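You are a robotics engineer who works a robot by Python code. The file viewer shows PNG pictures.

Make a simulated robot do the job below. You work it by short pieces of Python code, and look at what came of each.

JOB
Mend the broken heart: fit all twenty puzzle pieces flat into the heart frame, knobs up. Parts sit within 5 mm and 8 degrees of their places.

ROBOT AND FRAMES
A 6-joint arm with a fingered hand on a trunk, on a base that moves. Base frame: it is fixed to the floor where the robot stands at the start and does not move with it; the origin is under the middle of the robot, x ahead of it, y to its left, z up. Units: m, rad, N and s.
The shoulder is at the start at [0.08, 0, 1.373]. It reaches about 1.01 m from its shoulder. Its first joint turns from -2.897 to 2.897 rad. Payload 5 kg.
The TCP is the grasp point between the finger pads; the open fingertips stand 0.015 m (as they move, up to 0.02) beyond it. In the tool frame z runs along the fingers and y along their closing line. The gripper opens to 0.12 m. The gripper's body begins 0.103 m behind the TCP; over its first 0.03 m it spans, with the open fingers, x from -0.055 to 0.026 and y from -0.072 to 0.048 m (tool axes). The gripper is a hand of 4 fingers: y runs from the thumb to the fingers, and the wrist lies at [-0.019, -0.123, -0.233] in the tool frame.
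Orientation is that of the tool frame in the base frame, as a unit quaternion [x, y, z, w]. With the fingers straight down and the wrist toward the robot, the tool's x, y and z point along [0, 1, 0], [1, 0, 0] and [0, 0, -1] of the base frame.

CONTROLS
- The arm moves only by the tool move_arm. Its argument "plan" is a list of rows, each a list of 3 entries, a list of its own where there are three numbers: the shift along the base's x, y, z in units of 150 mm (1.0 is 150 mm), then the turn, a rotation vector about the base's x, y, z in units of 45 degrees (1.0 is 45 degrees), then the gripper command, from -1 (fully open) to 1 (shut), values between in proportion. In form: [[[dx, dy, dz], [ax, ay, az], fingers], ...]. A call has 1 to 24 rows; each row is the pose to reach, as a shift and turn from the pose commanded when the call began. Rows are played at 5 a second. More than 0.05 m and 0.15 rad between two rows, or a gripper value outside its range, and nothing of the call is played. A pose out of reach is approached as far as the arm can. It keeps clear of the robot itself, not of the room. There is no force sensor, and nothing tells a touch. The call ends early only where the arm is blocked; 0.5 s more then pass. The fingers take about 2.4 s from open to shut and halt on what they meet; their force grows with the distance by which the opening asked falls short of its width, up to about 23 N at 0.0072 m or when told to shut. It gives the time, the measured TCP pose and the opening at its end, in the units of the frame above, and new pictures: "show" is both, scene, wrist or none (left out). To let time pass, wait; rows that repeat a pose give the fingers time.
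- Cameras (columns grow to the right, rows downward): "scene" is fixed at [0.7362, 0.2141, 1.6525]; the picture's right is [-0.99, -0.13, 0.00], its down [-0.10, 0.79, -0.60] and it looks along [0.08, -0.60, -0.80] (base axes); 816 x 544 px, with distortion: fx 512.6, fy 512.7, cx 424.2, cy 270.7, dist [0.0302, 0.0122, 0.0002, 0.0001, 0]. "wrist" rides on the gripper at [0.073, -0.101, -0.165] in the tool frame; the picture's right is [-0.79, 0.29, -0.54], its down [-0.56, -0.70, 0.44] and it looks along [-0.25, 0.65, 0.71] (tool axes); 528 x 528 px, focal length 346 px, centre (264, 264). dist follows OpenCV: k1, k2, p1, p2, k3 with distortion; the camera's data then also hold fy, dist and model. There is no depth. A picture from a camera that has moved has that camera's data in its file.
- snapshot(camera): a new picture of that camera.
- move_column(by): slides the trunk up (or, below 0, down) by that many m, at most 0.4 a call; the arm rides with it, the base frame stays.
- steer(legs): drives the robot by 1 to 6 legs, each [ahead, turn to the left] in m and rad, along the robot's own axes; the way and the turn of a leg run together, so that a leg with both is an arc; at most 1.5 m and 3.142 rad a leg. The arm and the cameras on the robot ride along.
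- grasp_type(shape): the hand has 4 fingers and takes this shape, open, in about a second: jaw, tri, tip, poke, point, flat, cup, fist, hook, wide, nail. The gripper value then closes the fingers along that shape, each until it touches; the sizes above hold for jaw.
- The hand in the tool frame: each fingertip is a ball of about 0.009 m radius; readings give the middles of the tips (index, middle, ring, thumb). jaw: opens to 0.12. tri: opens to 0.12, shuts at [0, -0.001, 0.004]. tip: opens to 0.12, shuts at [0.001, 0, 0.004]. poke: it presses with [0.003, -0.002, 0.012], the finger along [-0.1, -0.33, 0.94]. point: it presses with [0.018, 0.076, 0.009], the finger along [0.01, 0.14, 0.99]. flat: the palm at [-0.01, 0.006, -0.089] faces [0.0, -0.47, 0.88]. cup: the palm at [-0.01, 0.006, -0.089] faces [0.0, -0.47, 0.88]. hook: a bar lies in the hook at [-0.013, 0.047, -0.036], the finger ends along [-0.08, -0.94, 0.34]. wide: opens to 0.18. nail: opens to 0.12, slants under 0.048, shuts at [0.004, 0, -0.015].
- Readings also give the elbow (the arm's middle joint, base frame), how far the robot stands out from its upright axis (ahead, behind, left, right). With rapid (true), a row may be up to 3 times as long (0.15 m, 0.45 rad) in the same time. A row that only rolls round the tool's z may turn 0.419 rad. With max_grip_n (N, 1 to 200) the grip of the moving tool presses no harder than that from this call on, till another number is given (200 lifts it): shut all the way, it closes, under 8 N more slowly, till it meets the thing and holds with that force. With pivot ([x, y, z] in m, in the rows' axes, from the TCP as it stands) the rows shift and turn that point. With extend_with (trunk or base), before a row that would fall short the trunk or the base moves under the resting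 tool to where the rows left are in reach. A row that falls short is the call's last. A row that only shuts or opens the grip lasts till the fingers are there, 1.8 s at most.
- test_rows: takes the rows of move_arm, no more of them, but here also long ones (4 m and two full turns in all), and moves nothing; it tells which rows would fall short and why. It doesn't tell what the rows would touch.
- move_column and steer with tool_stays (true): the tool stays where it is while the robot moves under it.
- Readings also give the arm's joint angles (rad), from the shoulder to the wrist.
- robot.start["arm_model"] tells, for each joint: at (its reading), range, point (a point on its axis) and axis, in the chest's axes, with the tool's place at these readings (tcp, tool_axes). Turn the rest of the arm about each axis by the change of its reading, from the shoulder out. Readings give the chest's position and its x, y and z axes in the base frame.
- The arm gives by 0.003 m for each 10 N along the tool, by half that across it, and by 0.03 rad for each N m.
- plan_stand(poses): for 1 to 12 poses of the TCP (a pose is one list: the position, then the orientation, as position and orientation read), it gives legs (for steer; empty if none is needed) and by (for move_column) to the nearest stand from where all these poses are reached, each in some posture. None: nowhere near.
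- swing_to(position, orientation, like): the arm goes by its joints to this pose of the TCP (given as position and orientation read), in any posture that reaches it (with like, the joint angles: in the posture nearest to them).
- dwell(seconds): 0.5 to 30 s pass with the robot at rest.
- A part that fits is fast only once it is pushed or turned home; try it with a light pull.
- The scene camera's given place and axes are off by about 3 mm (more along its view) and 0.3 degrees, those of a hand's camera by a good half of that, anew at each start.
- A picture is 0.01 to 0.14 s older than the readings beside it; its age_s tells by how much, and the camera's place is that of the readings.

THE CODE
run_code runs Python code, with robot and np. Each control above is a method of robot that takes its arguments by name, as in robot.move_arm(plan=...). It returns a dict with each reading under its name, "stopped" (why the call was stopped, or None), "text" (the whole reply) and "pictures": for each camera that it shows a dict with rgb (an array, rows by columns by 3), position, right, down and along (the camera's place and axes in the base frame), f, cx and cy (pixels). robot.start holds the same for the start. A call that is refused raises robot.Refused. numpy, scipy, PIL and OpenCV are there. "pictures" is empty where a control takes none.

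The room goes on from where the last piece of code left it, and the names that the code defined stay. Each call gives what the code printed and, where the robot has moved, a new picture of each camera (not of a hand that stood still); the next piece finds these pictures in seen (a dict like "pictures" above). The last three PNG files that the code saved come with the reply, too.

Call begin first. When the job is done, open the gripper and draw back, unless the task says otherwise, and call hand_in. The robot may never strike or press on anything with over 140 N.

Request:
begin()

```text
The code runs in /workdir/runs/start0.
clock: 0.0
position: [0.5466, -0.2377, 1.0625]
orientation: [0.707, 0.707, 0.0, 0.0]
width: 0.1196
shape: jaw
fingertips: [[0.0083, 0.0678, 0.0037], [-0.0146, 0.0695, 0.0052], [-0.0363, 0.0684, 0.0002], [-0.0002, -0.0694, 0.0023]]
joint angles: [0.642, 0.466, 0.0, 2.124, 0.41, -2.011, -0.354]
elbow: [0.2545, -0.1263, 1.0269]
trunk travel left (down, up): [-0.653, 0.187]
robot x, y, heading: [-0.003, -0.0017, 0.001]
stands out: [0.638, 0.296, 0.338, 0.338]
chest position: [0.0, -0.0003, 1.3742]
chest axes: [[1.0, 0.0, -0.0001], [0.0, 1.0, 0.0001], [0.0001, -0.0001, 1.0]]
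at 0 s; pictures: scene, wrist
```

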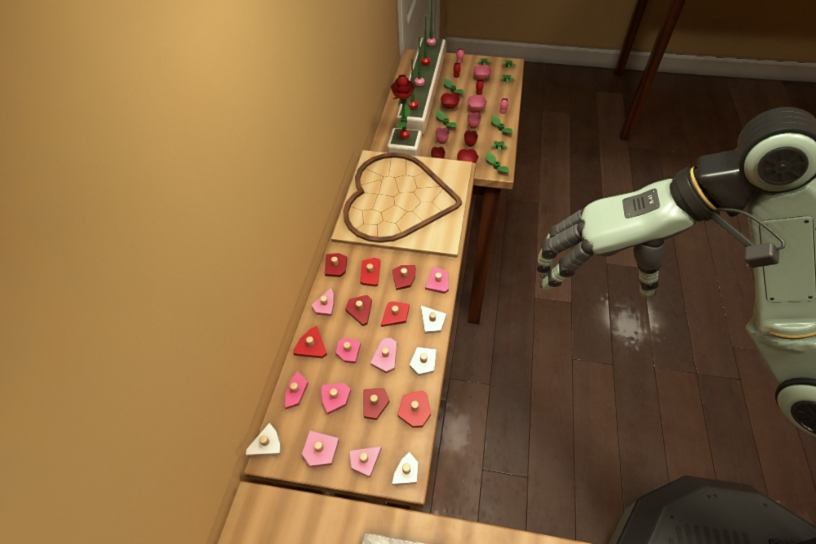

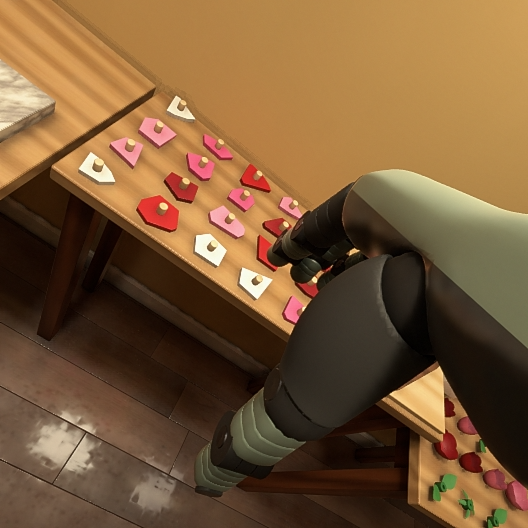

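```python
import cv2, json
from PIL import Image
s=robot.start
for k,v in s.items():
    if k!='pictures': print(k, v)
for c,p in s['pictures'].items():
    print(c,{k:v for k,v in p.items() if k!='rgb'}, p['rgb'].shape)
im=s['pictures']['scene']['rgb']
Image.fromarray(im[140:270,320:490]).resize((1190,910),Image.BICUBIC).save('a.png')
Image.fromarray(im[240:510,230:480]).resize((1000,1080),Image.BICUBIC).save('b.png')
import os; print(os.listdir('.'))
```

```text
stopped None
text clock: 0.0
position: [0.5466, -0.2377, 1.0625]
orientation: [0.707, 0.707, 0.0, 0.0]
width: 0.1196
shape: jaw
fingertips: [[0.0083, 0.0678, 0.0037], [-0.0146, 0.0695, 0.0052], [-0.0363, 0.0684, 0.0002], [-0.0002, -0.0694, 0.0023]]
joint angles: [0.642, 0.466, 0.0, 2.124, 0.41, -2.011, -0.354]
elbow: [0.2545, -0.1263, 1.0269]
trunk travel left (down, up): [-0.653, 0.187]
robot x, y, heading: [-0.003, -0.0017, 0.001]
stands out: [0.638, 0.296, 0.338, 0.338]
chest position: [0.0, -0.0003, 1.3742]
chest axes: [[1.0, 0.0, -0.0001], [0.0, 1.0, 0.0001], [0.0001, -0.0001, 1.0]]
clock 0.0
position [0.5466, -0.2377, 1.0625]
orientation [0.707, 0.707, 0.0, 0.0]
width 0.1196
shape jaw
fingertips [[0.0083, 0.0678, 0.0037], [-0.0146, 0.0695, 0.0052], [-0.0363, 0.0684, 0.0002], [-0.0002, -0.0694, 0.0023]]
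joint angles [0.642, 0.466, 0.0, 2.124, 0.41, -2.011, -0.354]
elbow [0.2545, -0.1263, 1.0269]
trunk travel left (down, up) [-0.653, 0.187]
robot x, y, heading [-0.003, -0.0017, 0.001]
stands out [0.638, 0.296, 0.338, 0.338]
chest position [0.0, -0.0003, 1.3742]
chest axes [[1.0, 0.0, -0.0001], [0.0, 1.0, 0.0001], [0.0001, -0.0001, 1.0]]
arm_model {'at': [0.64298, 0.46583, 0.0, 2.12372, 0.41068, -2.0101, -0.35517], 'range': [[-2.86234, 2.86234], [-1.15192, 2.16421], [0.0, 0.0], [0.03491, 2.56563], [-2.86234, 2.86234], [-2.00713, 2.00713], [-3.00197, 3.00197]], 'point': [[0.0799, 0.0001, 0.1051], [0.0799, 0.0001, 0.0001], [0.1238, -0.0328, -0.109], [0.254, -0.1303, -0.3462], [0.326, -0.1842, -0.2739], [0.4229, -0.2569, -0.0771], [0.4652, -0.2569, -0.1329]], 'axis': [[0.0001, -0.0001, -1.0], [-0.5996, -0.8003, 0.0], [0.0, 0.0, 0.0], [-0.5996, -0.8003, 0.0], [0.4196, -0.3143, 0.8516], [-0.2776, -0.9376, -0.2093], [0.6037, -0.0008, -0.7972]], 'slides': [False, False, False, False, False, False, False], 'tcp': [0.5464, -0.2376, -0.3098], 'tool_axes': [[0.0004, 1.0, -0.0007], [1.0, -0.0004, 0.0024], [0.0024, -0.0007, -1.0]]}
scene {'position': array([0.7362, 0.2141, 1.6525]), 'right': array([-0.992 , -0.1263,  0.    ]), 'down': array([-0.1007,  0.7907, -0.6038]), 'along': array([ 0.0763, -0.599 , -0.7971]), 'f': 512.6, 'cx': 424.2, 'cy': 270.7, 'fy': 512.7, 'dist': array([0.0302, 0.0122, 0.0002, 0.0001, 0.    ]), 'model': 'radial', 'age_s': 0.033} (544, 816, 3)
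wrist {'position': array([ 0.4438, -0.1653,  1.2277]), 'right': array([ 0.2869, -0.7894,  0.5428]), 'down': array([-0.6995, -0.5597, -0.4442]), 'along': array([ 0.6545, -0.2523, -0.7127]), 'f': 345.9, 'cx': 264.0, 'cy': 264.0, 'age_s': 0.046} (528, 528, 3)
['now.json', '.link', '.new', 'a.png', '.mark', '.shown', 'printed.txt', 'pics', 'b.png']
at 0 s; pictures: a.png, b.png
```

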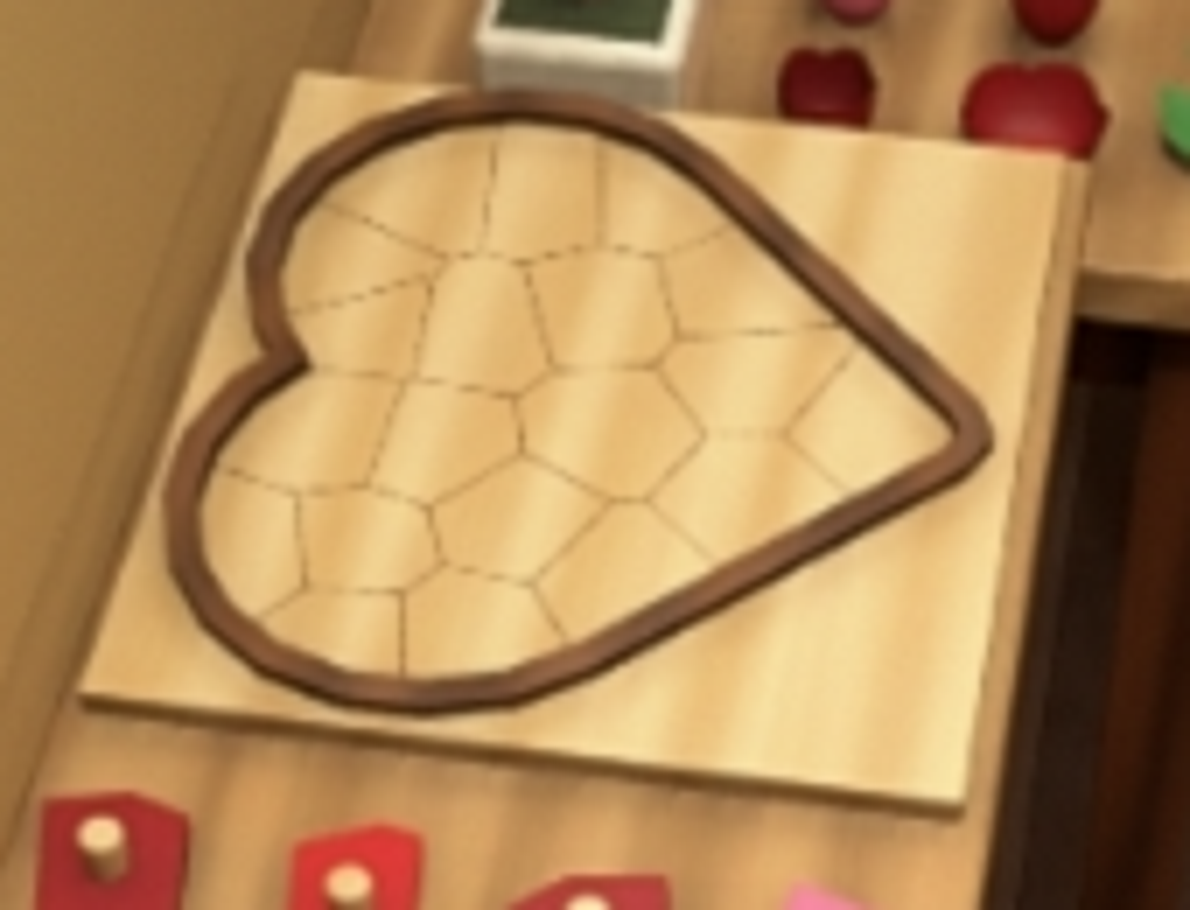

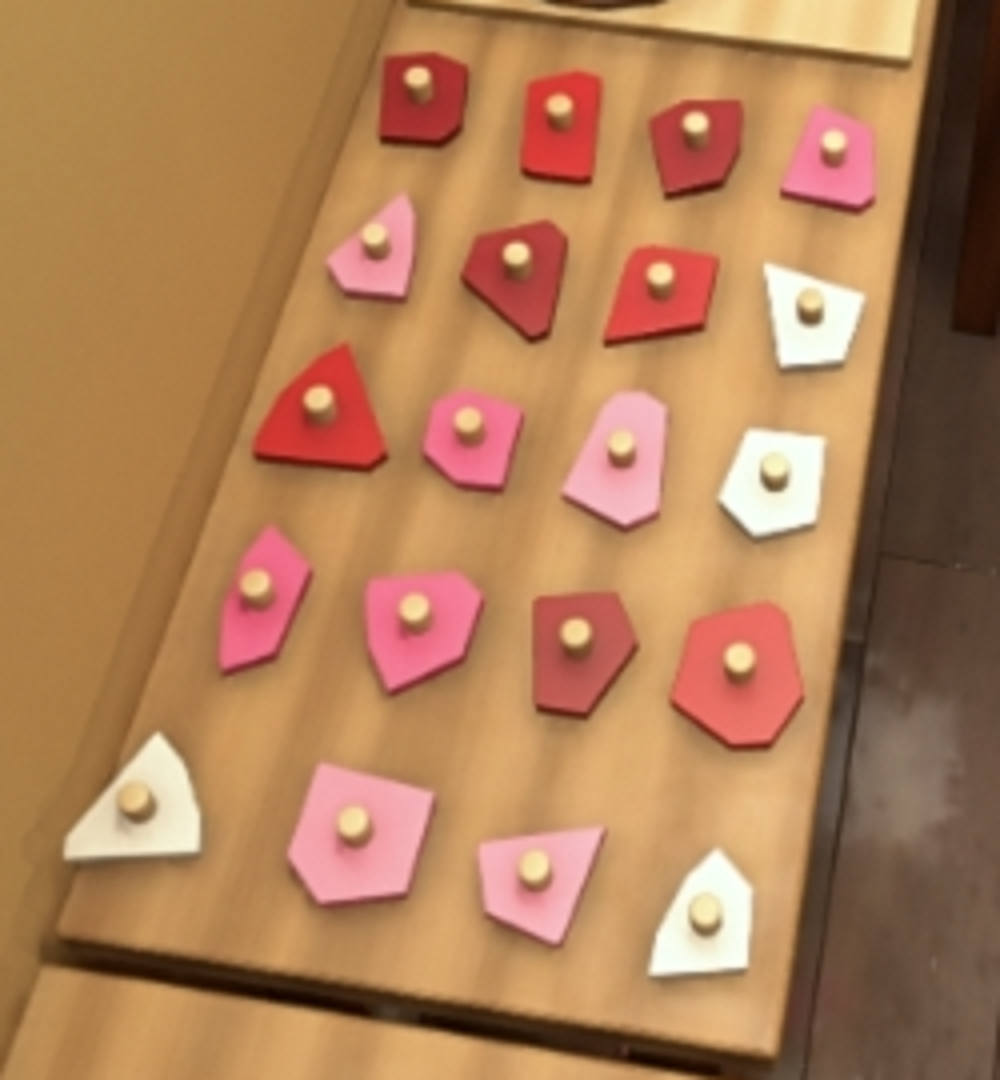

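```python
from scipy.spatial.transform import Rotation as Rot
np.set_printoptions(precision=4,suppress=True,linewidth=160)
def camR(p):
    M=np.array([p['right'],p['down'],p['along']],float).T
    U,_,Vt=np.linalg.svd(M); return U@Vt
def camK(p): return np.array([[p['f'],0,p['cx']],[0,p.get('fy',p['f']),p['cy']],[0,0,1.]])
def camD(p): return np.array(p.get('dist',np.zeros(5)),float)
def rays(p,uv):
    uv=np.array(uv,float).reshape(-1,1,2)
    n=cv2.undistortPoints(uv,camK(p),camD(p)).reshape(-1,2)
    d=np.c_[n,np.ones(len(n))]@camR(p).T
    return d/np.linalg.norm(d,axis=1,keepdims=True)
def onz(p,uv,z):
    d=rays(p,uv); o=np.array(p['position'])
    return o+d*((z-o[2])/d[:,2:3])
def proj(p,X):
    X=np.array(X,float).reshape(-1,3); c=(X-np.array(p['position']))@camR(p)
    x=c[:,0]/c[:,2]; y=c[:,1]/c[:,2]; k=camD(p); r2=x*x+y*y
    f=1+k[0]*r2+k[1]*r2*r2+k[4]*r2**3
    xd=x*f+2*k[2]*x*y+k[3]*(r2+2*x*x); yd=y*f+k[2]*(r2+2*y*y)+2*k[3]*x*y
    return np.c_[p['f']*xd+p['cx'],p.get('fy',p['f'])*yd+p['cy']]
def tri(obs):
    A=np.zeros((3,3));b=np.zeros(3)
    for p,uv in obs:
        d=rays(p,uv)[0]; M=np.eye(3)-np.outer(d,d); A+=M; b+=M@np.array(p['position'])
    X=np.linalg.solve(A,b)
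    return X,[np.round(proj(p,X)[0]-np.array(uv),1) for p,uv in obs]
def ortho(p,z,x0,x1,y0,y1,res=0.0005,interp=cv2.INTER_CUBIC):
    # picture: up=+x, left=+y
    xs=x1-(np.arange(int(round((x1-x0)/res))))*res; ys=y1-(np.arange(int(round((y1-y0)/res))))*res
    XX,YY=np.meshgrid(xs,ys,indexing='ij')
    uv=proj(p,np.c_[XX.ravel(),YY.ravel(),np.full(XX.size,z)]).reshape(XX.shape+(2,)).astype(np.float32)
    return cv2.remap(p['rgb'],uv[...,0],uv[...,1],interp)
S0=s['pictures']['scene'];W0=s['pictures']['wrist']
for a,b in [((406,467.8),(99,164)),((264,440),(182.5,104)),((414.5,405),(162,208)),((423.5,357.5),(213,245)),((363.5,457),(129,147)),((309.5,340.5),(258,174))]:
    print(tri([(S0,a),(W0,b)]))
```

```text
(array([ 0.796 , -0.0246,  0.8144]), [array([-0.2, -0.4]), array([-0.6, -0. ])])
(array([ 1.0321, -0.0396,  0.8163]), [array([-0.2, -0.8]), array([-0.7, -0. ])])
(array([ 0.7966, -0.1285,  0.814 ]), [array([-0. , -0.1]), array([-0.1,  0. ])])
(array([ 0.7932, -0.2209,  0.8139]), [array([-0.2, -0.7]), array([-0.8,  0. ])])
(array([ 0.8661, -0.0331,  0.8086]), [array([0.2, 0.4]), array([0.5, 0. ])])
(array([ 1.0068, -0.2276,  0.8164]), [array([-0.1, -0.5]), array([-0.4, -0. ])])
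at 0 s; pictures: none, as the robot has not moved
```

```python
o=ortho(S0,0.795,0.68,1.15,-0.9,0.1,res=0.0006)
Image.fromarray(o).save('a.png')
print(o.shape)
# corners of things
for uv in [(244.5,473.5),(423.5,503.5),(331.5,239),(457.5,254.5),(363,150.5),(472,162.5)]:
    print(uv,onz(S0,uv,0.79))
for a,b in [((423.5,503.5),(50.5,167)),((457.5,254.5),(340,363)),((472,162.5),(444,437))]:
    print(tri([(S0,a),(W0,b)]))
Image.fromarray(W0['rgb']).resize((1056,1056),Image.BICUBIC).save('b.png')
```

```text
(783, 1667, 3)
(244.5, 473.5) [[1.0544 0.0095 0.79  ]]
(423.5, 503.5) [[0.7622 0.0187 0.79  ]]
(331.5, 239) [[ 1.0333 -0.4954  0.79  ]]
(457.5, 254.5) [[ 0.7529 -0.4867  0.79  ]]
(363, 150.5) [[ 1.023  -0.7972  0.79  ]]
(472, 162.5) [[ 0.7428 -0.7868  0.79  ]]
(array([0.7619, 0.0194, 0.792 ]), [array([0.1, 0.2]), array([ 0.3, -0. ])])
(array([ 0.753 , -0.5052,  0.7885]), [array([ 0.6, -6.1]), array([-7.8, -1.7])])
(array([ 0.7421, -0.7817,  0.798 ]), [array([ 0.4, -1.1]), array([-1.6, -0.7])])
at 0 s; pictures: a.png, b.png
```

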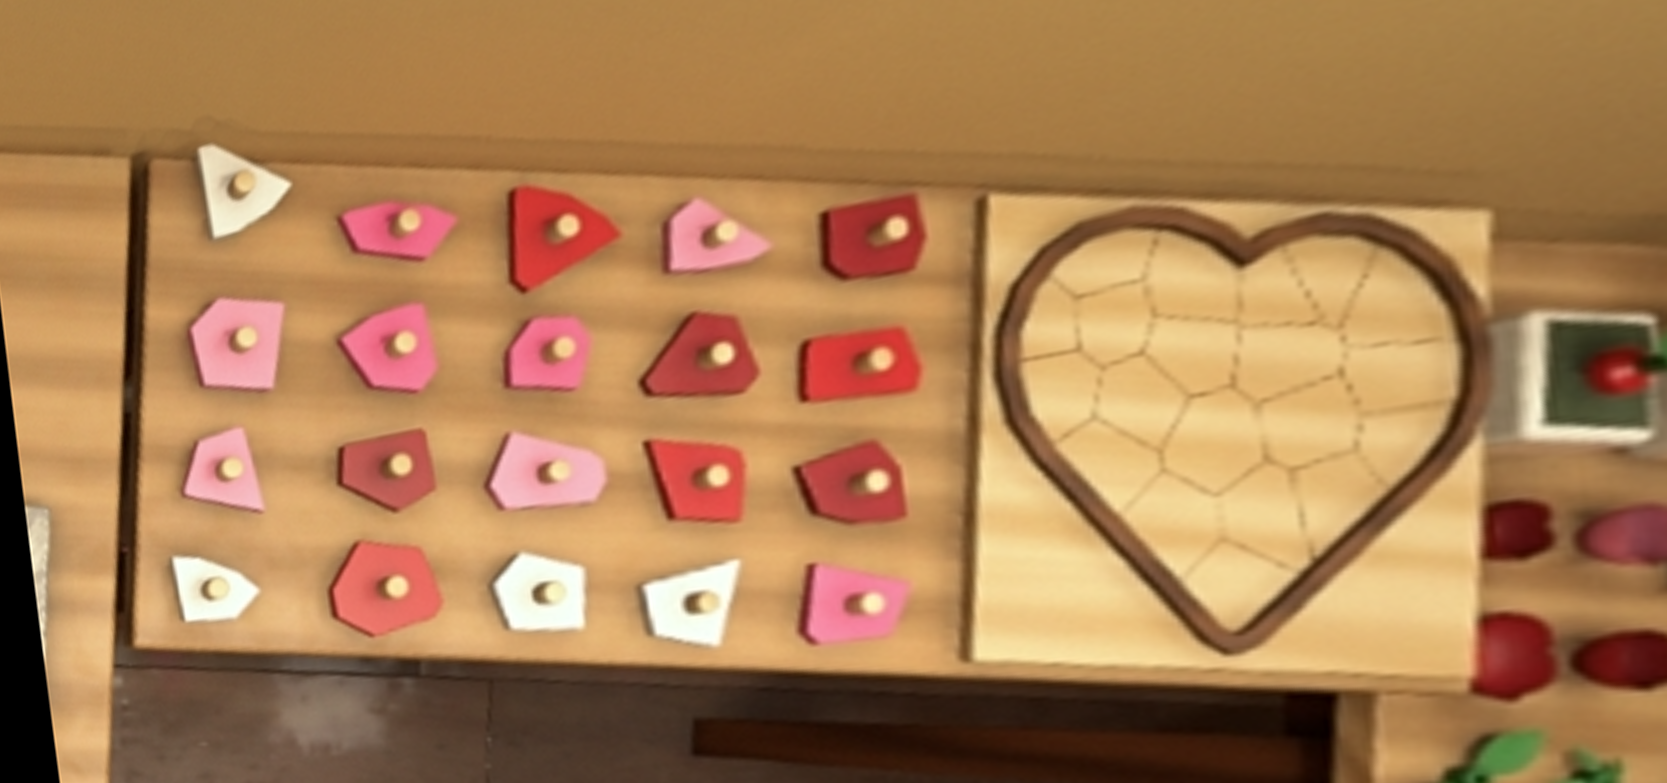

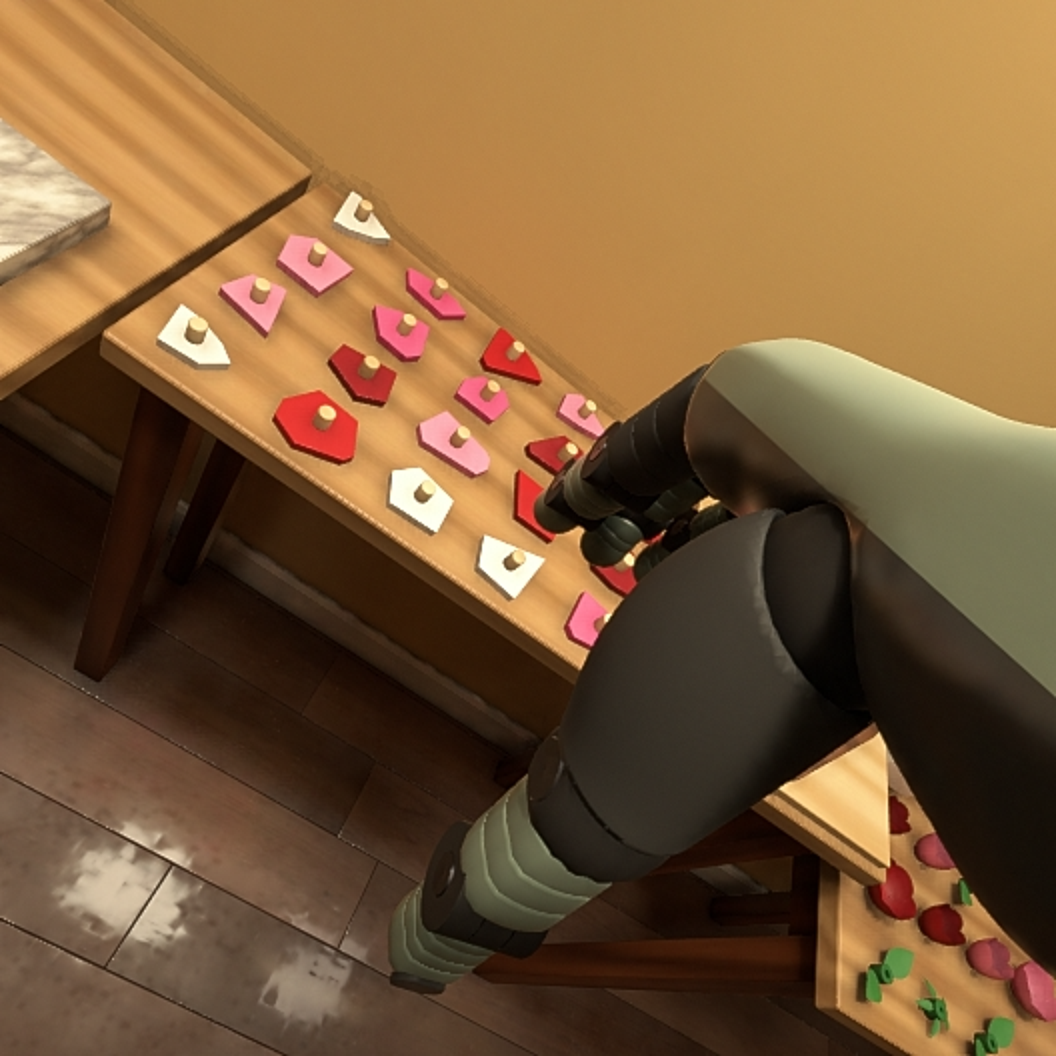

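```python
def crop(im,x0,y0,x1,y1,k,name,gamma=1.0):
    a=im[y0:y1,x0:x1]
    if gamma!=1: a=(255*(a/255.)**gamma).astype(np.uint8)
    a=cv2.resize(a,None,fx=k,fy=k,interpolation=cv2.INTER_CUBIC)
    Image.fromarray(a).save(name)
crop(W0['rgb'],0,180,320,440,4,'a.png',0.5)
crop(S0['rgb'],340,0,560,200,5,'b.png',0.7)
crop(S0['rgb'],180,380,400,544,5,'c.png',0.8)
```

```text
at 0 s; pictures: a.png, b.png, c.png
```

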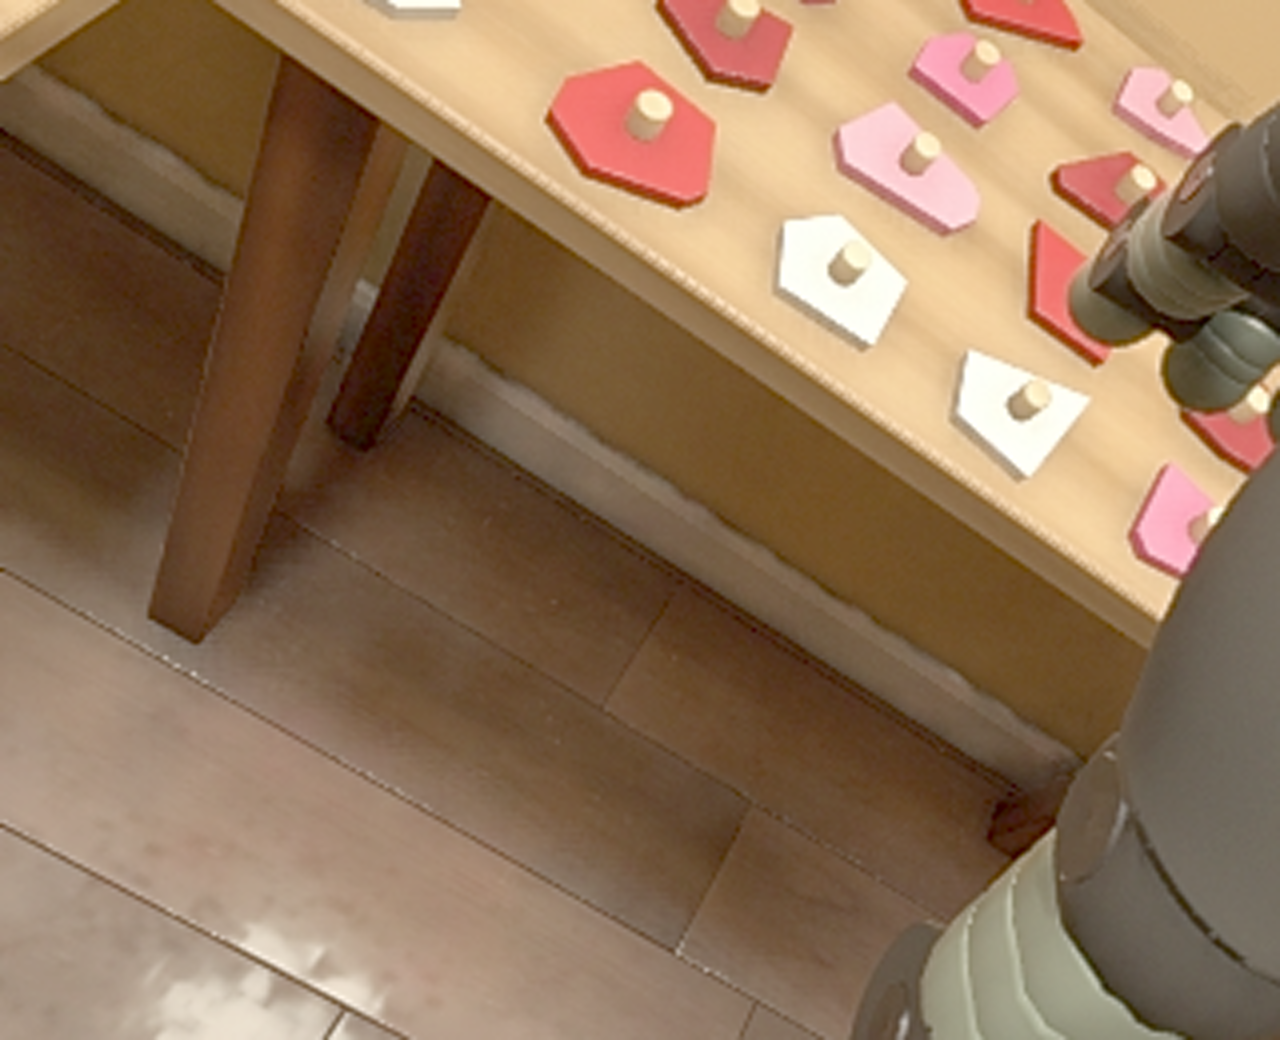

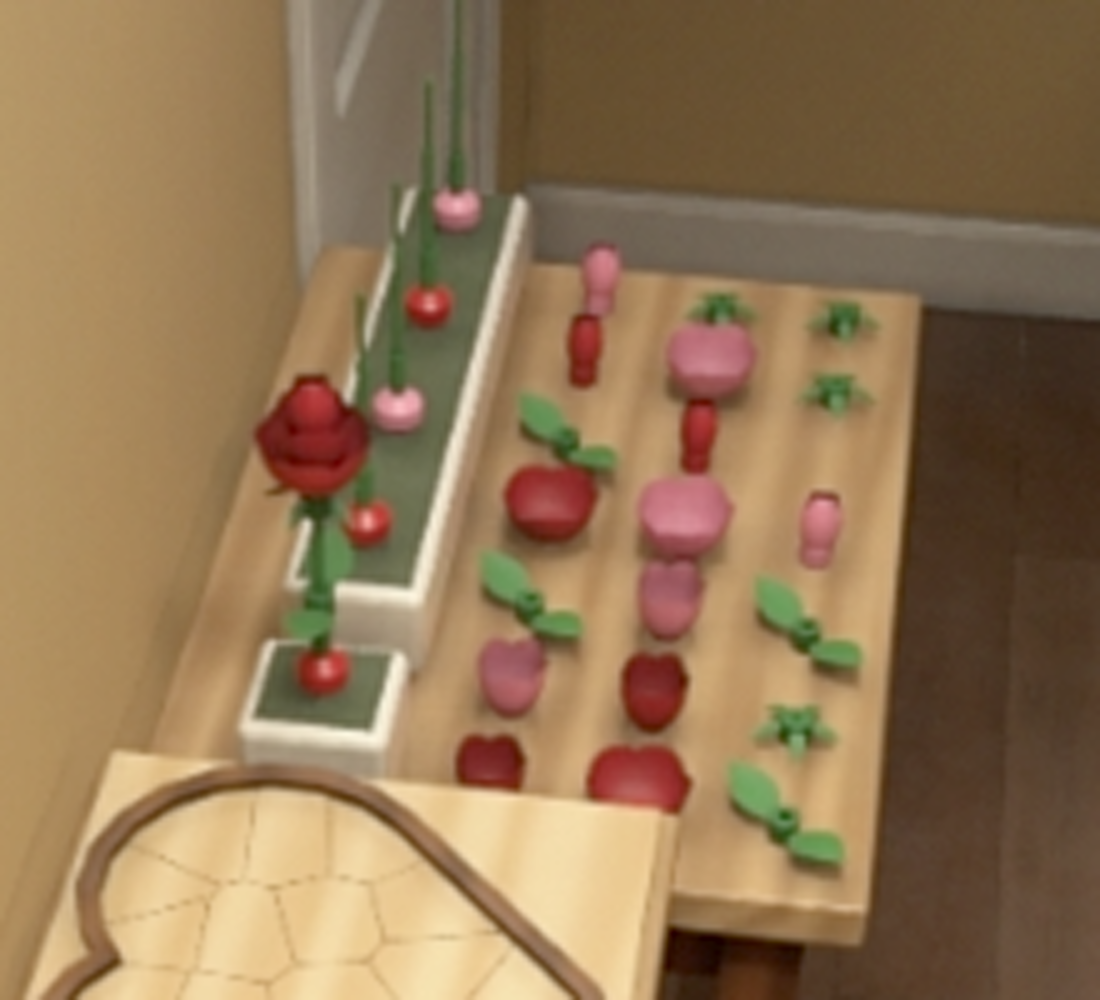

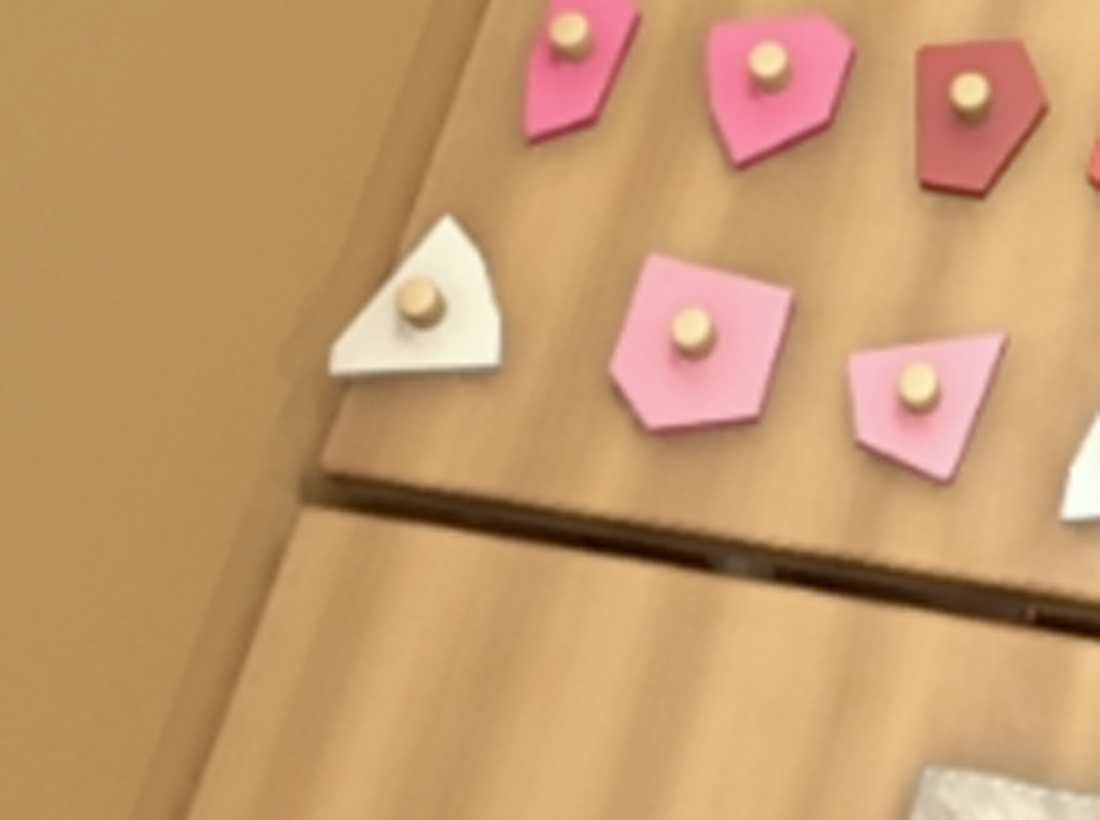

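```python
def cw(u,v): return ((u+0.5)/4-0.5,(v+0.5)/4-0.5+180)
for uv in [(0,130),(220,275),(420,402),(1000,778)]: print('skirt',onz(W0,cw(*uv),0.0))
for uv in [(150,612),(200,643),(330,425),(365,450),(990,840)]: print('leg',onz(W0,cw(*uv),0.0))
def cs(u,v): return ((u+0.5)/5-0.5+340,(v+0.5)/5-0.5)
for z in (0.70,0.72,0.75,0.79): print(z,onz(S0,[cs(865,910),cs(920,297),cs(325,250),cs(320,680)],z))
print(tri([(S0,cs(865,910)),(W0,(416,498))]))
for z in (0.85,0.9,0.95,1.0): print(z,onz(S0,[cs(312,380),cs(312,440)],z))
```

```text
skirt [[1.0688 0.338  0.    ]]
skirt [[1.0598 0.1362 0.    ]]
skirt [[ 1.0551 -0.0588  0.    ]]
skirt [[ 1.0317 -0.7222  0.    ]]
leg [[ 0.7914 -0.0014  0.    ]]
leg [[ 0.7886 -0.044   0.    ]]
leg [[ 0.9934 -0.0129  0.    ]]
leg [[ 0.99   -0.0483  0.    ]]
leg [[ 0.9706 -0.7338  0.    ]]
0.7 [[ 0.6303 -0.8286  0.7   ]
 [ 0.6088 -1.429   0.7   ]
 [ 1.0144 -1.4375  0.7   ]
 [ 0.9489 -0.9824  0.7   ]]
0.72 [[ 0.6325 -0.8067  0.72  ]
 [ 0.6115 -1.3945  0.72  ]
 [ 1.0085 -1.4029  0.72  ]
 [ 0.9444 -0.9573  0.72  ]]
0.75 [[ 0.6358 -0.7739  0.75  ]
 [ 0.6155 -1.3428  0.75  ]
 [ 0.9998 -1.3508  0.75  ]
 [ 0.9377 -0.9196  0.75  ]]
0.79 [[ 0.6403 -0.7301  0.79  ]
 [ 0.6208 -1.2738  0.79  ]
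 [ 0.9881 -1.2815  0.79  ]
 [ 0.9288 -0.8694  0.79  ]]
(array([ 0.6356, -0.7778,  0.7443]), [array([-0.2,  0.6]), array([0.9, 0.5])])
0.85 [[ 0.9582 -1.047   0.85  ]
 [ 0.9497 -0.9916  0.85  ]]
0.9 [[ 0.9444 -0.9684  0.9   ]
 [ 0.9364 -0.9165  0.9   ]]
0.95 [[ 0.9305 -0.8899  0.95  ]
 [ 0.9231 -0.8414  0.95  ]]
1.0 [[ 0.9167 -0.8113  1.    ]
 [ 0.9098 -0.7662  1.    ]]
at 0 s; pictures: none, as the robot has not moved
```

```python
def hold(g,n=1,**kw): return robot.move_arm(plan=[[[0,0,0],[0,0,0],g]]*n,**kw)
def gcmd(w): return 1-2*w/0.12
ims=[];ims2=[]
for sh in ['jaw','tri','tip','nail']:
    r=robot.grasp_type(shape=sh)
    r=hold(gcmd(0.014),2,show='both')
    print(sh,r['width'],r['fingertips'],r['position'],r['orientation'],r['clock'])
    ims.append(r['pictures']['wrist']['rgb']); ims2.append(cv2.resize(r['pictures']['scene']['rgb'][150:330,520:790],None,fx=2.5,fy=2.5,interpolation=cv2.INTER_CUBIC))
Image.fromarray(np.vstack([np.hstack(ims[:2]),np.hstack(ims[2:])])).save('a.png')
Image.fromarray(np.vstack([np.hstack(ims2[:2]),np.hstack(ims2[2:])])).save('b.png')
print(r['text'])
```

```text
jaw 0.0137 [[0.0083, 0.0159, 0.0055], [-0.0139, 0.0162, 0.0053], [-0.0357, 0.0171, 0.0004], [0.0, -0.0172, 0.0044]] [0.5466, -0.2378, 1.0626] [0.707, 0.707, 0.0, 0.0] 3.8
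tri 0.0127 [[0.0109, 0.0152, 0.0043], [-0.012, 0.0157, 0.0055], [-0.0328, -0.0094, -0.0658], [0.0005, -0.0172, 0.0043]] [0.5466, -0.2378, 1.0625] [0.707, 0.707, 0.0, 0.0] 7.2
tip 0.0114 [[0.0025, 0.0138, 0.0047], [-0.011, -0.0043, -0.0561], [-0.0333, -0.0075, -0.0658], [0.0, -0.0149, 0.0026]] [0.5466, -0.2377, 1.0626] [0.707, 0.707, 0.0, 0.0] 10.9
nail 0.014 [[0.0044, 0.0168, -0.0151], [-0.011, -0.0045, -0.0556], [-0.0328, -0.0079, -0.0646], [0.0027, -0.0176, -0.016]] [0.5466, -0.2377, 1.0625] [0.707, 0.707, 0.0, 0.0] 15.0
clock: 15.0
position: [0.5466, -0.2377, 1.0625]
orientation: [0.707, 0.707, 0.0, 0.0]
width: 0.014
shape: nail
fingertips: [[0.0044, 0.0168, -0.0151], [-0.011, -0.0045, -0.0556], [-0.0328, -0.0079, -0.0646], [0.0027, -0.0176, -0.016]]
joint angles: [0.642, 0.466, 0.0, 2.124, 0.41, -2.011, -0.354]
elbow: [0.2545, -0.1263, 1.0269]
joints allow a turn about the tool's z of: [0.873, 0.0]
trunk travel left (down, up): [-0.653, 0.187]
robot x, y, heading: [-0.003, -0.0017, 0.001]
stands out: [0.615, 0.296, 0.338, 0.338]
chest position: [0.0, -0.0003, 1.3742]
chest axes: [[1.0, 0.0, -0.0001], [0.0, 1.0, 0.0001], [0.0001, -0.0001, 1.0]]
at 15 s; pictures: scene, wrist, a.png, b.png
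```

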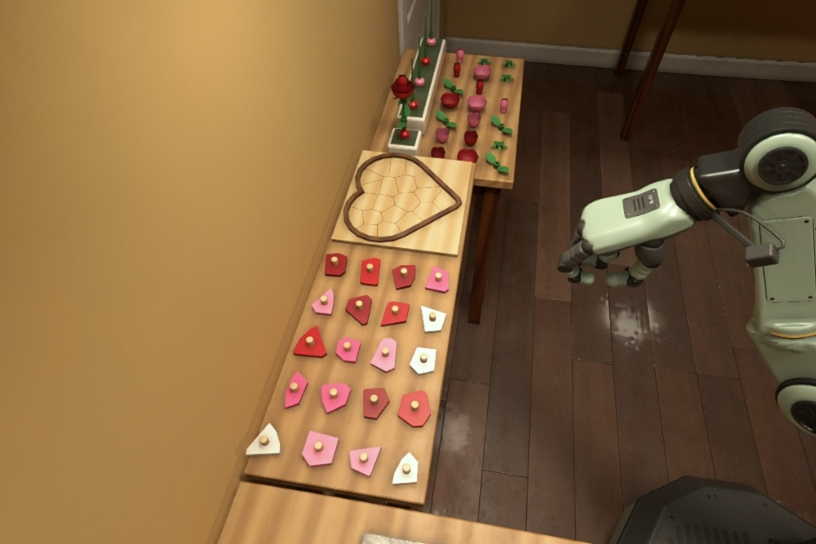

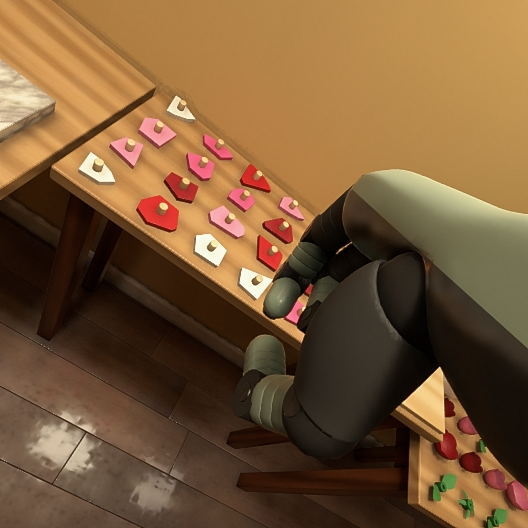

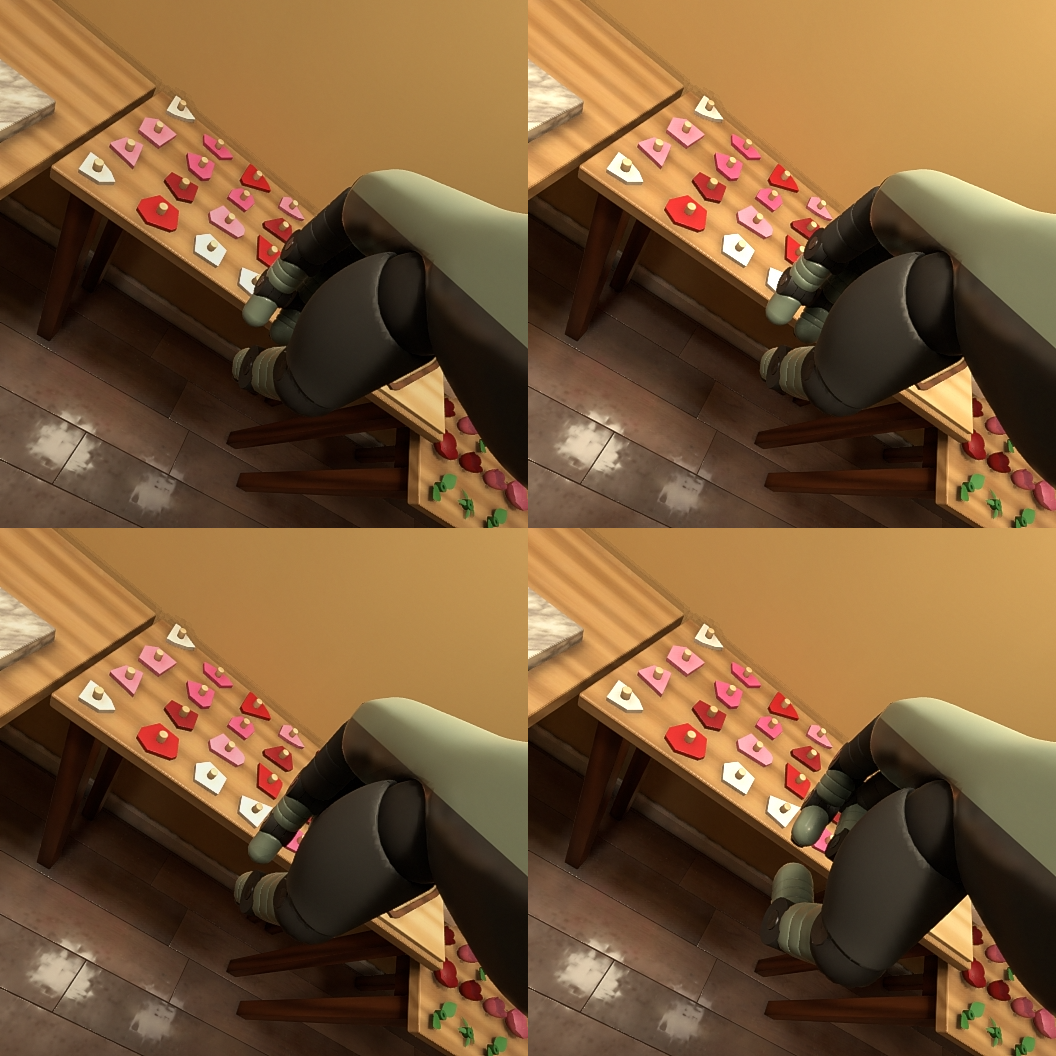

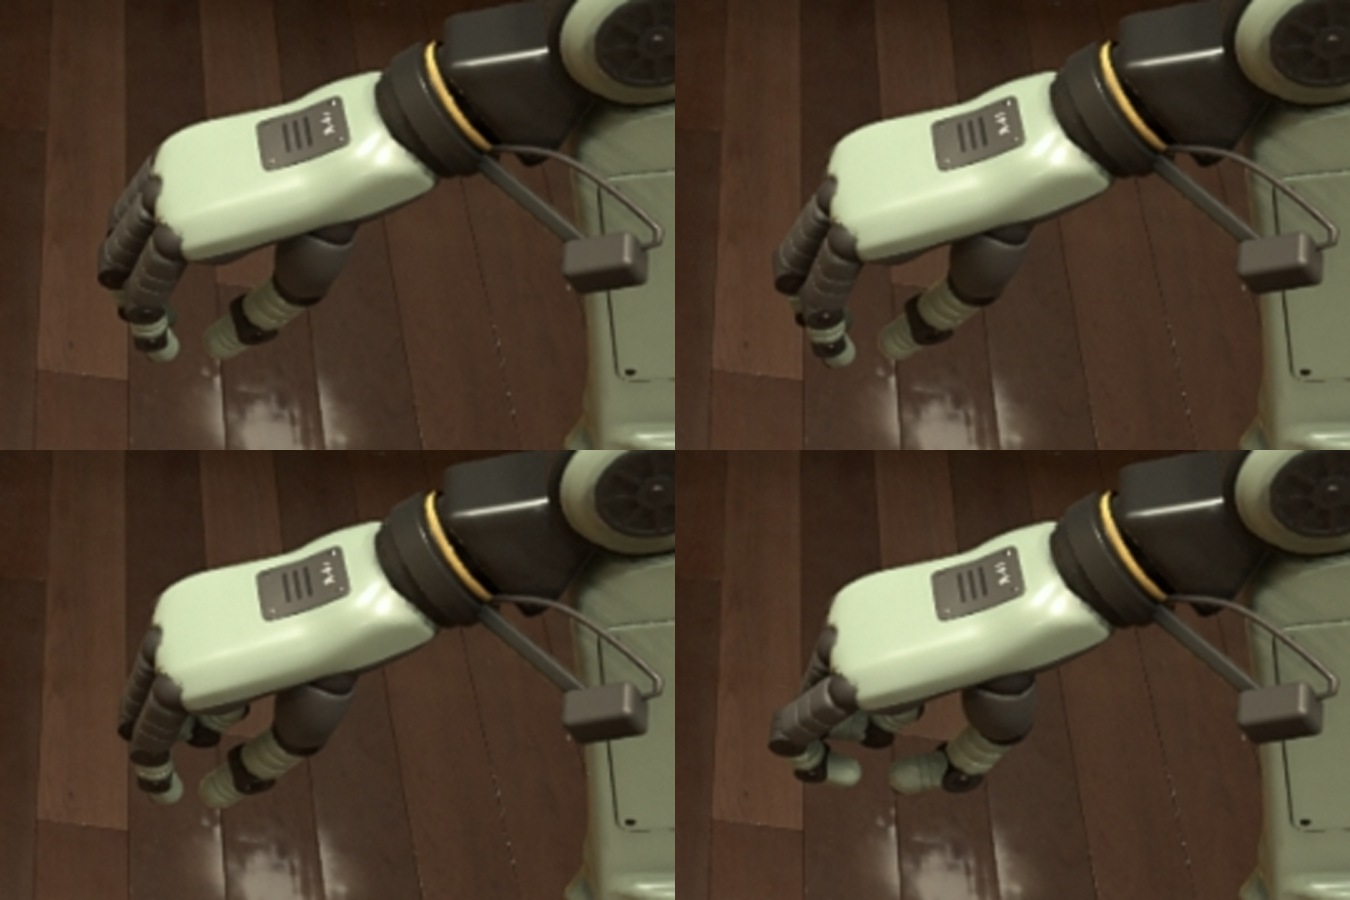

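```python
for sh in ['tip','tri']:
    r=robot.grasp_type(shape=sh)
    for w in (0.03,0.02,0.012,0.0):
        r=hold(gcmd(w),2)
        print(sh,w,r['width'],r['fingertips'],r['stands out'][0]-0.003-r['position'][0])
AM=s['arm_model']; q0=np.array(AM['at']); PT=np.array(AM['point']); AX=np.array(AM['axis']); RNG=np.array(AM['range'])
T0=np.array(AM['tcp']); R0=np.array(AM['tool_axes']).T
U,_,Vt=np.linalg.svd(R0); R0=U@Vt
JI=[0,1,3,4,5,6]
def rodr(a,t):
    K=np.array([[0,-a[2],a[1]],[a[2],0,-a[0]],[-a[1],a[0],0]]); return np.eye(3)+np.sin(t)*K+(1-np.cos(t))*K@K
def fk(q):
    R=np.eye(3);t=np.zeros(3);pts=[];axs=[]
    for j in JI:
        a=AX[j]/np.linalg.norm(AX[j]); pts.append(R@PT[j]+t); axs.append(R@a)
        Rj=rodr(a,q[j]-q0[j]); tj=PT[j]-Rj@PT[j]
        t=R@tj+t; R=R@Rj
    return R@T0+t,R@R0,np.array(pts),np.array(axs)
def ik(p,R,qi,it=40):
    q=np.array(qi,float).copy()
    for i in range(it):
        t,Rc,pts,axs=fk(q)
        e=np.r_[p-t,0.3*Rot.from_matrix(R@Rc.T).as_rotvec()]
        if np.linalg.norm(e)<1e-4: return q,True
        J=np.vstack([np.cross(axs,t-pts).T,0.3*axs.T])
        dq=J.T@np.linalg.solve(J@J.T+1e-4*np.eye(6),e)
        m=np.abs(dq).max()
        if m>0.4: dq*=0.4/m
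        q[JI]+=dq; q=np.clip(q,RNG[:,0],RNG[:,1])
    return q,False
RD=np.array([[0,1,0],[1,0,0],[0,0,-1.]]).T
def Rz(a): return rodr(np.array([0,0,1.]),a)
def toolR(yaw_deg): return Rz(np.radians(yaw_deg))@RD
print(fk(np.zeros(7))[2],fk(np.zeros(7))[0])
```

```text
tip 0.03 0.0277 [[0.0012, 0.0208, 0.0049], [-0.0114, -0.0033, -0.0564], [-0.0331, -0.0091, -0.0663], [0.0003, -0.0231, 0.0028]] 0.0504
tip 0.02 0.0164 [[0.001, 0.0184, 0.0054], [-0.0114, -0.0033, -0.0564], [-0.0336, -0.0084, -0.0655], [0.0009, -0.0198, 0.0042]] 0.0474
tip 0.012 0.0118 [[0.003, 0.0109, 0.004], [-0.0123, -0.0038, -0.0583], [-0.0331, -0.0083, -0.0666], [0.0012, -0.0113, 0.0018]] 0.0474
tip 0.0 0.0002 [[0.0033, 0.0066, 0.0054], [-0.0116, -0.0039, -0.0605], [-0.0337, -0.0075, -0.0701], [-0.002, -0.0059, 0.0041]] 0.0484
tri 0.03 0.0305 [[0.0104, 0.0248, 0.0051], [-0.0107, 0.0236, 0.0044], [-0.0328, -0.0075, -0.066], [0.0013, -0.0252, 0.0029]] 0.06740000000000002
tri 0.02 0.0176 [[0.0104, 0.019, 0.005], [-0.0109, 0.0191, 0.0047], [-0.0328, -0.0075, -0.066], [-0.0003, -0.0198, 0.0042]] 0.06340000000000001
tri 0.012 0.0121 [[0.0112, 0.015, 0.0058], [-0.011, 0.0151, 0.0047], [-0.0334, -0.0083, -0.0656], [-0.0003, -0.0159, 0.0032]] 0.06040000000000001
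tri 0.0 0.0 [[0.013, 0.0032, 0.0038], [-0.0106, 0.0019, 0.0031], [-0.0337, -0.0078, -0.0691], [0.0014, -0.005, 0.0019]] 0.0524
[[ 0.0799  0.0001  0.1051]
 [ 0.0799  0.0001  0.0001]
 [ 0.1187  0.0001 -0.407 ]
 [ 0.08    0.0001 -0.5157]
 [ 0.0801  0.     -0.7468]
 [ 0.0801  0.0001 -0.8168]] [ 0.0381  0.0195 -1.0069]
at 29 s; pictures: scene, wrist
```

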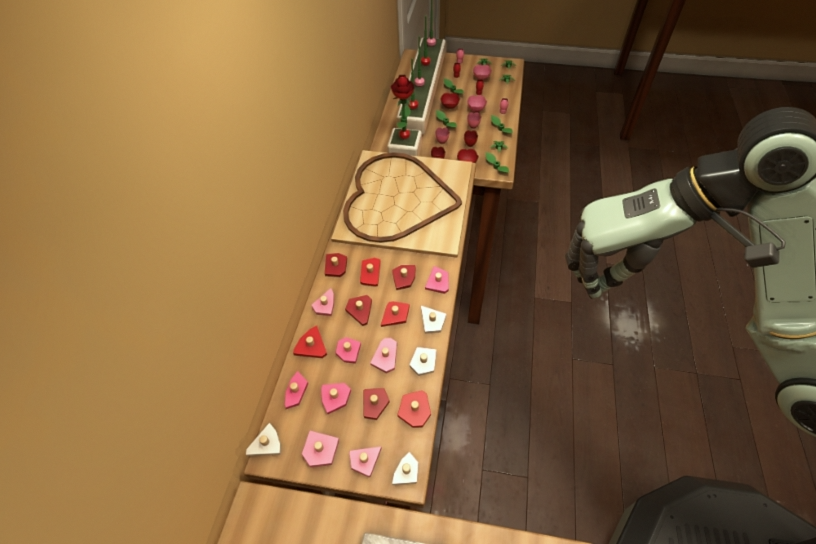

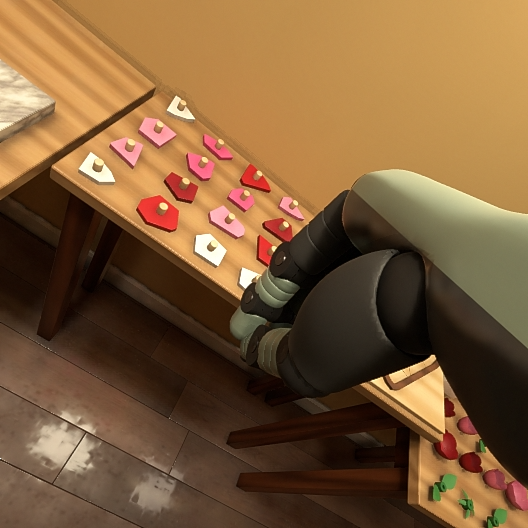

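```python
hold(gcmd(0.03),2)
def yawrange(P,stand,zc,step=10,lim=170):
    bx,by,h=stand; Rb=Rz(h); c=np.array([bx,by,zc])
    pl=Rb.T@(np.array(P)-c)
    az=-np.arctan2(pl[1],pl[0]-0.08)
    q,ok=ik(pl,Rb.T@toolR(0),[az,-0.2,0,1.4,0.1,-1.3,0])
    if not ok: return None
    out=[]
    for sg in (-1,1):
        qq=q.copy();last=0
        for y in range(step,lim+1,step):
            q2,ok=ik(pl,Rb.T@toolR(sg*y),qq,15)
            if not ok: break
            qq=q2;last=y
        out.append(sg*last)
    el=Rb@fk(q)[2][2]+c
    return out,np.round(q[[3,5]],2).tolist(),np.round(el[[0,2]],2).tolist()
tg=[(1.03,-0.04),(0.80,-0.03),(1.0,-0.4),(0.79,-0.4),(0.9,-0.22),(0.98,-0.55),(0.97,-0.75),(0.8,-0.64)]
for st in [(0.3,-0.36,0),(0.36,-0.36,0)]:
  for zc in (1.25,1.35,1.45):
    print(st,zc)
    for t in tg: print('   ',t,yawrange((t[0],t[1],0.815),st,zc))
```

```text
(0.3, -0.36, 0) 1.25
    (1.03, -0.04) ([-60, 100], [1.32, -1.4], [0.62, 0.95])
    (0.8, -0.03) ([-30, 110], [1.99, -1.75], [0.48, 0.87])
    (1.0, -0.4) ([-90, 120], [1.75, -1.52], [0.58, 0.89])
    (0.79, -0.4) ([-60, 50], [2.38, -1.7], [0.4, 0.84])
    (0.9, -0.22) ([-50, 90], [2.04, -1.63], [0.5, 0.86])
    (0.98, -0.55) ([-110, 100], [1.68, -1.53], [0.57, 0.9])
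    (0.97, -0.75) ([-130, 40], [1.24, -1.43], [0.6, 0.96])
    (0.8, -0.64) ([-100, 40], [2.01, -1.75], [0.47, 0.86])
(0.3, -0.36, 0) 1.35
    (1.03, -0.04) ([-50, 80], [1.1, -1.15], [0.61, 1.04])
    (0.8, -0.03) ([-60, 140], [1.81, -1.49], [0.45, 0.95])
    (1.0, -0.4) ([-130, 100], [1.57, -1.25], [0.54, 0.98])
    (0.79, -0.4) ([-80, 80], [2.17, -1.36], [0.35, 0.94])
    (0.9, -0.22) ([-80, 120], [1.85, -1.35], [0.46, 0.95])
    (0.98, -0.55) ([-130, 80], [1.49, -1.27], [0.55, 0.99])
    (0.97, -0.75) ([-110, 30], [1.02, -1.19], [0.59, 1.05])
    (0.8, -0.64) ([-120, 60], [1.83, -1.49], [0.45, 0.95])
(0.3, -0.36, 0) 1.45
    (1.03, -0.04) ([-20, 50], [0.71, -0.84], [0.62, 1.15])
    (0.8, -0.03) ([-110, 160], [1.55, -1.23], [0.44, 1.05])
    (1.0, -0.4) ([-100, 70], [1.3, -0.97], [0.54, 1.07])
    (0.79, -0.4) ([-110, 110], [1.91, -1.06], [0.33, 1.04])
    (0.9, -0.22) ([-130, 140], [1.6, -1.07], [0.45, 1.05])
    (0.98, -0.55) ([-110, 60], [1.22, -1.0], [0.55, 1.08])
    (0.97, -0.75) ([-90, 0], [0.55, -0.86], [0.61, 1.18])
    (0.8, -0.64) ([-170, 130], [1.58, -1.23], [0.44, 1.05])
(0.36, -0.36, 0) 1.25
    (1.03, -0.04) ([-90, 120], [1.54, -1.51], [0.64, 0.92])
    (0.8, -0.03) ([-20, 110], [2.11, -1.82], [0.51, 0.86])
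    (1.0, -0.4) ([-80, 80], [1.95, -1.59], [0.59, 0.87])
    (0.79, -0.4) ([-60, 40], [2.52, -1.7], [0.4, 0.84])
    (0.9, -0.22) ([-40, 80], [2.2, -1.69], [0.52, 0.85])
    (0.98, -0.55) ([-90, 60], [1.87, -1.61], [0.59, 0.88])
    (0.97, -0.75) ([-160, 70], [1.45, -1.55], [0.62, 0.93])
    (0.8, -0.64) ([-100, 20], [2.13, -1.82], [0.5, 0.85])
(0.36, -0.36, 0) 1.35
    (1.03, -0.04) ([-70, 110], [1.35, -1.27], [0.62, 1.0])
    (0.8, -0.03) ([-40, 140], [1.92, -1.56], [0.48, 0.95])
    (1.0, -0.4) ([-110, 160], [1.77, -1.31], [0.55, 0.96])
    (0.79, -0.4) ([-80, 70], [2.29, -1.34], [0.35, 0.95])
    (0.9, -0.22) ([-70, 110], [2.01, -1.38], [0.47, 0.94])
    (0.98, -0.55) ([-120, 120], [1.69, -1.35], [0.56, 0.96])
    (0.97, -0.75) ([-140, 50], [1.25, -1.31], [0.61, 1.02])
    (0.8, -0.64) ([-120, 50], [1.95, -1.55], [0.47, 0.94])
(0.36, -0.36, 0) 1.45
    (1.03, -0.04) ([-40, 80], [1.05, -0.99], [0.62, 1.1])
    (0.8, -0.03) ([-90, 170], [1.67, -1.3], [0.47, 1.04])
    (1.0, -0.4) ([-130, 100], [1.52, -1.03], [0.54, 1.05])
    (0.79, -0.4) ([-110, 100], [2.02, -1.04], [0.34, 1.06])
    (0.9, -0.22) ([-110, 170], [1.76, -1.1], [0.46, 1.04])
    (0.98, -0.55) ([-140, 80], [1.43, -1.08], [0.55, 1.06])
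    (0.97, -0.75) ([-110, 20], [0.92, -1.04], [0.61, 1.12])
    (0.8, -0.64) ([-150, 90], [1.7, -1.3], [0.46, 1.04])
at 31 s; pictures: scene, wrist
```

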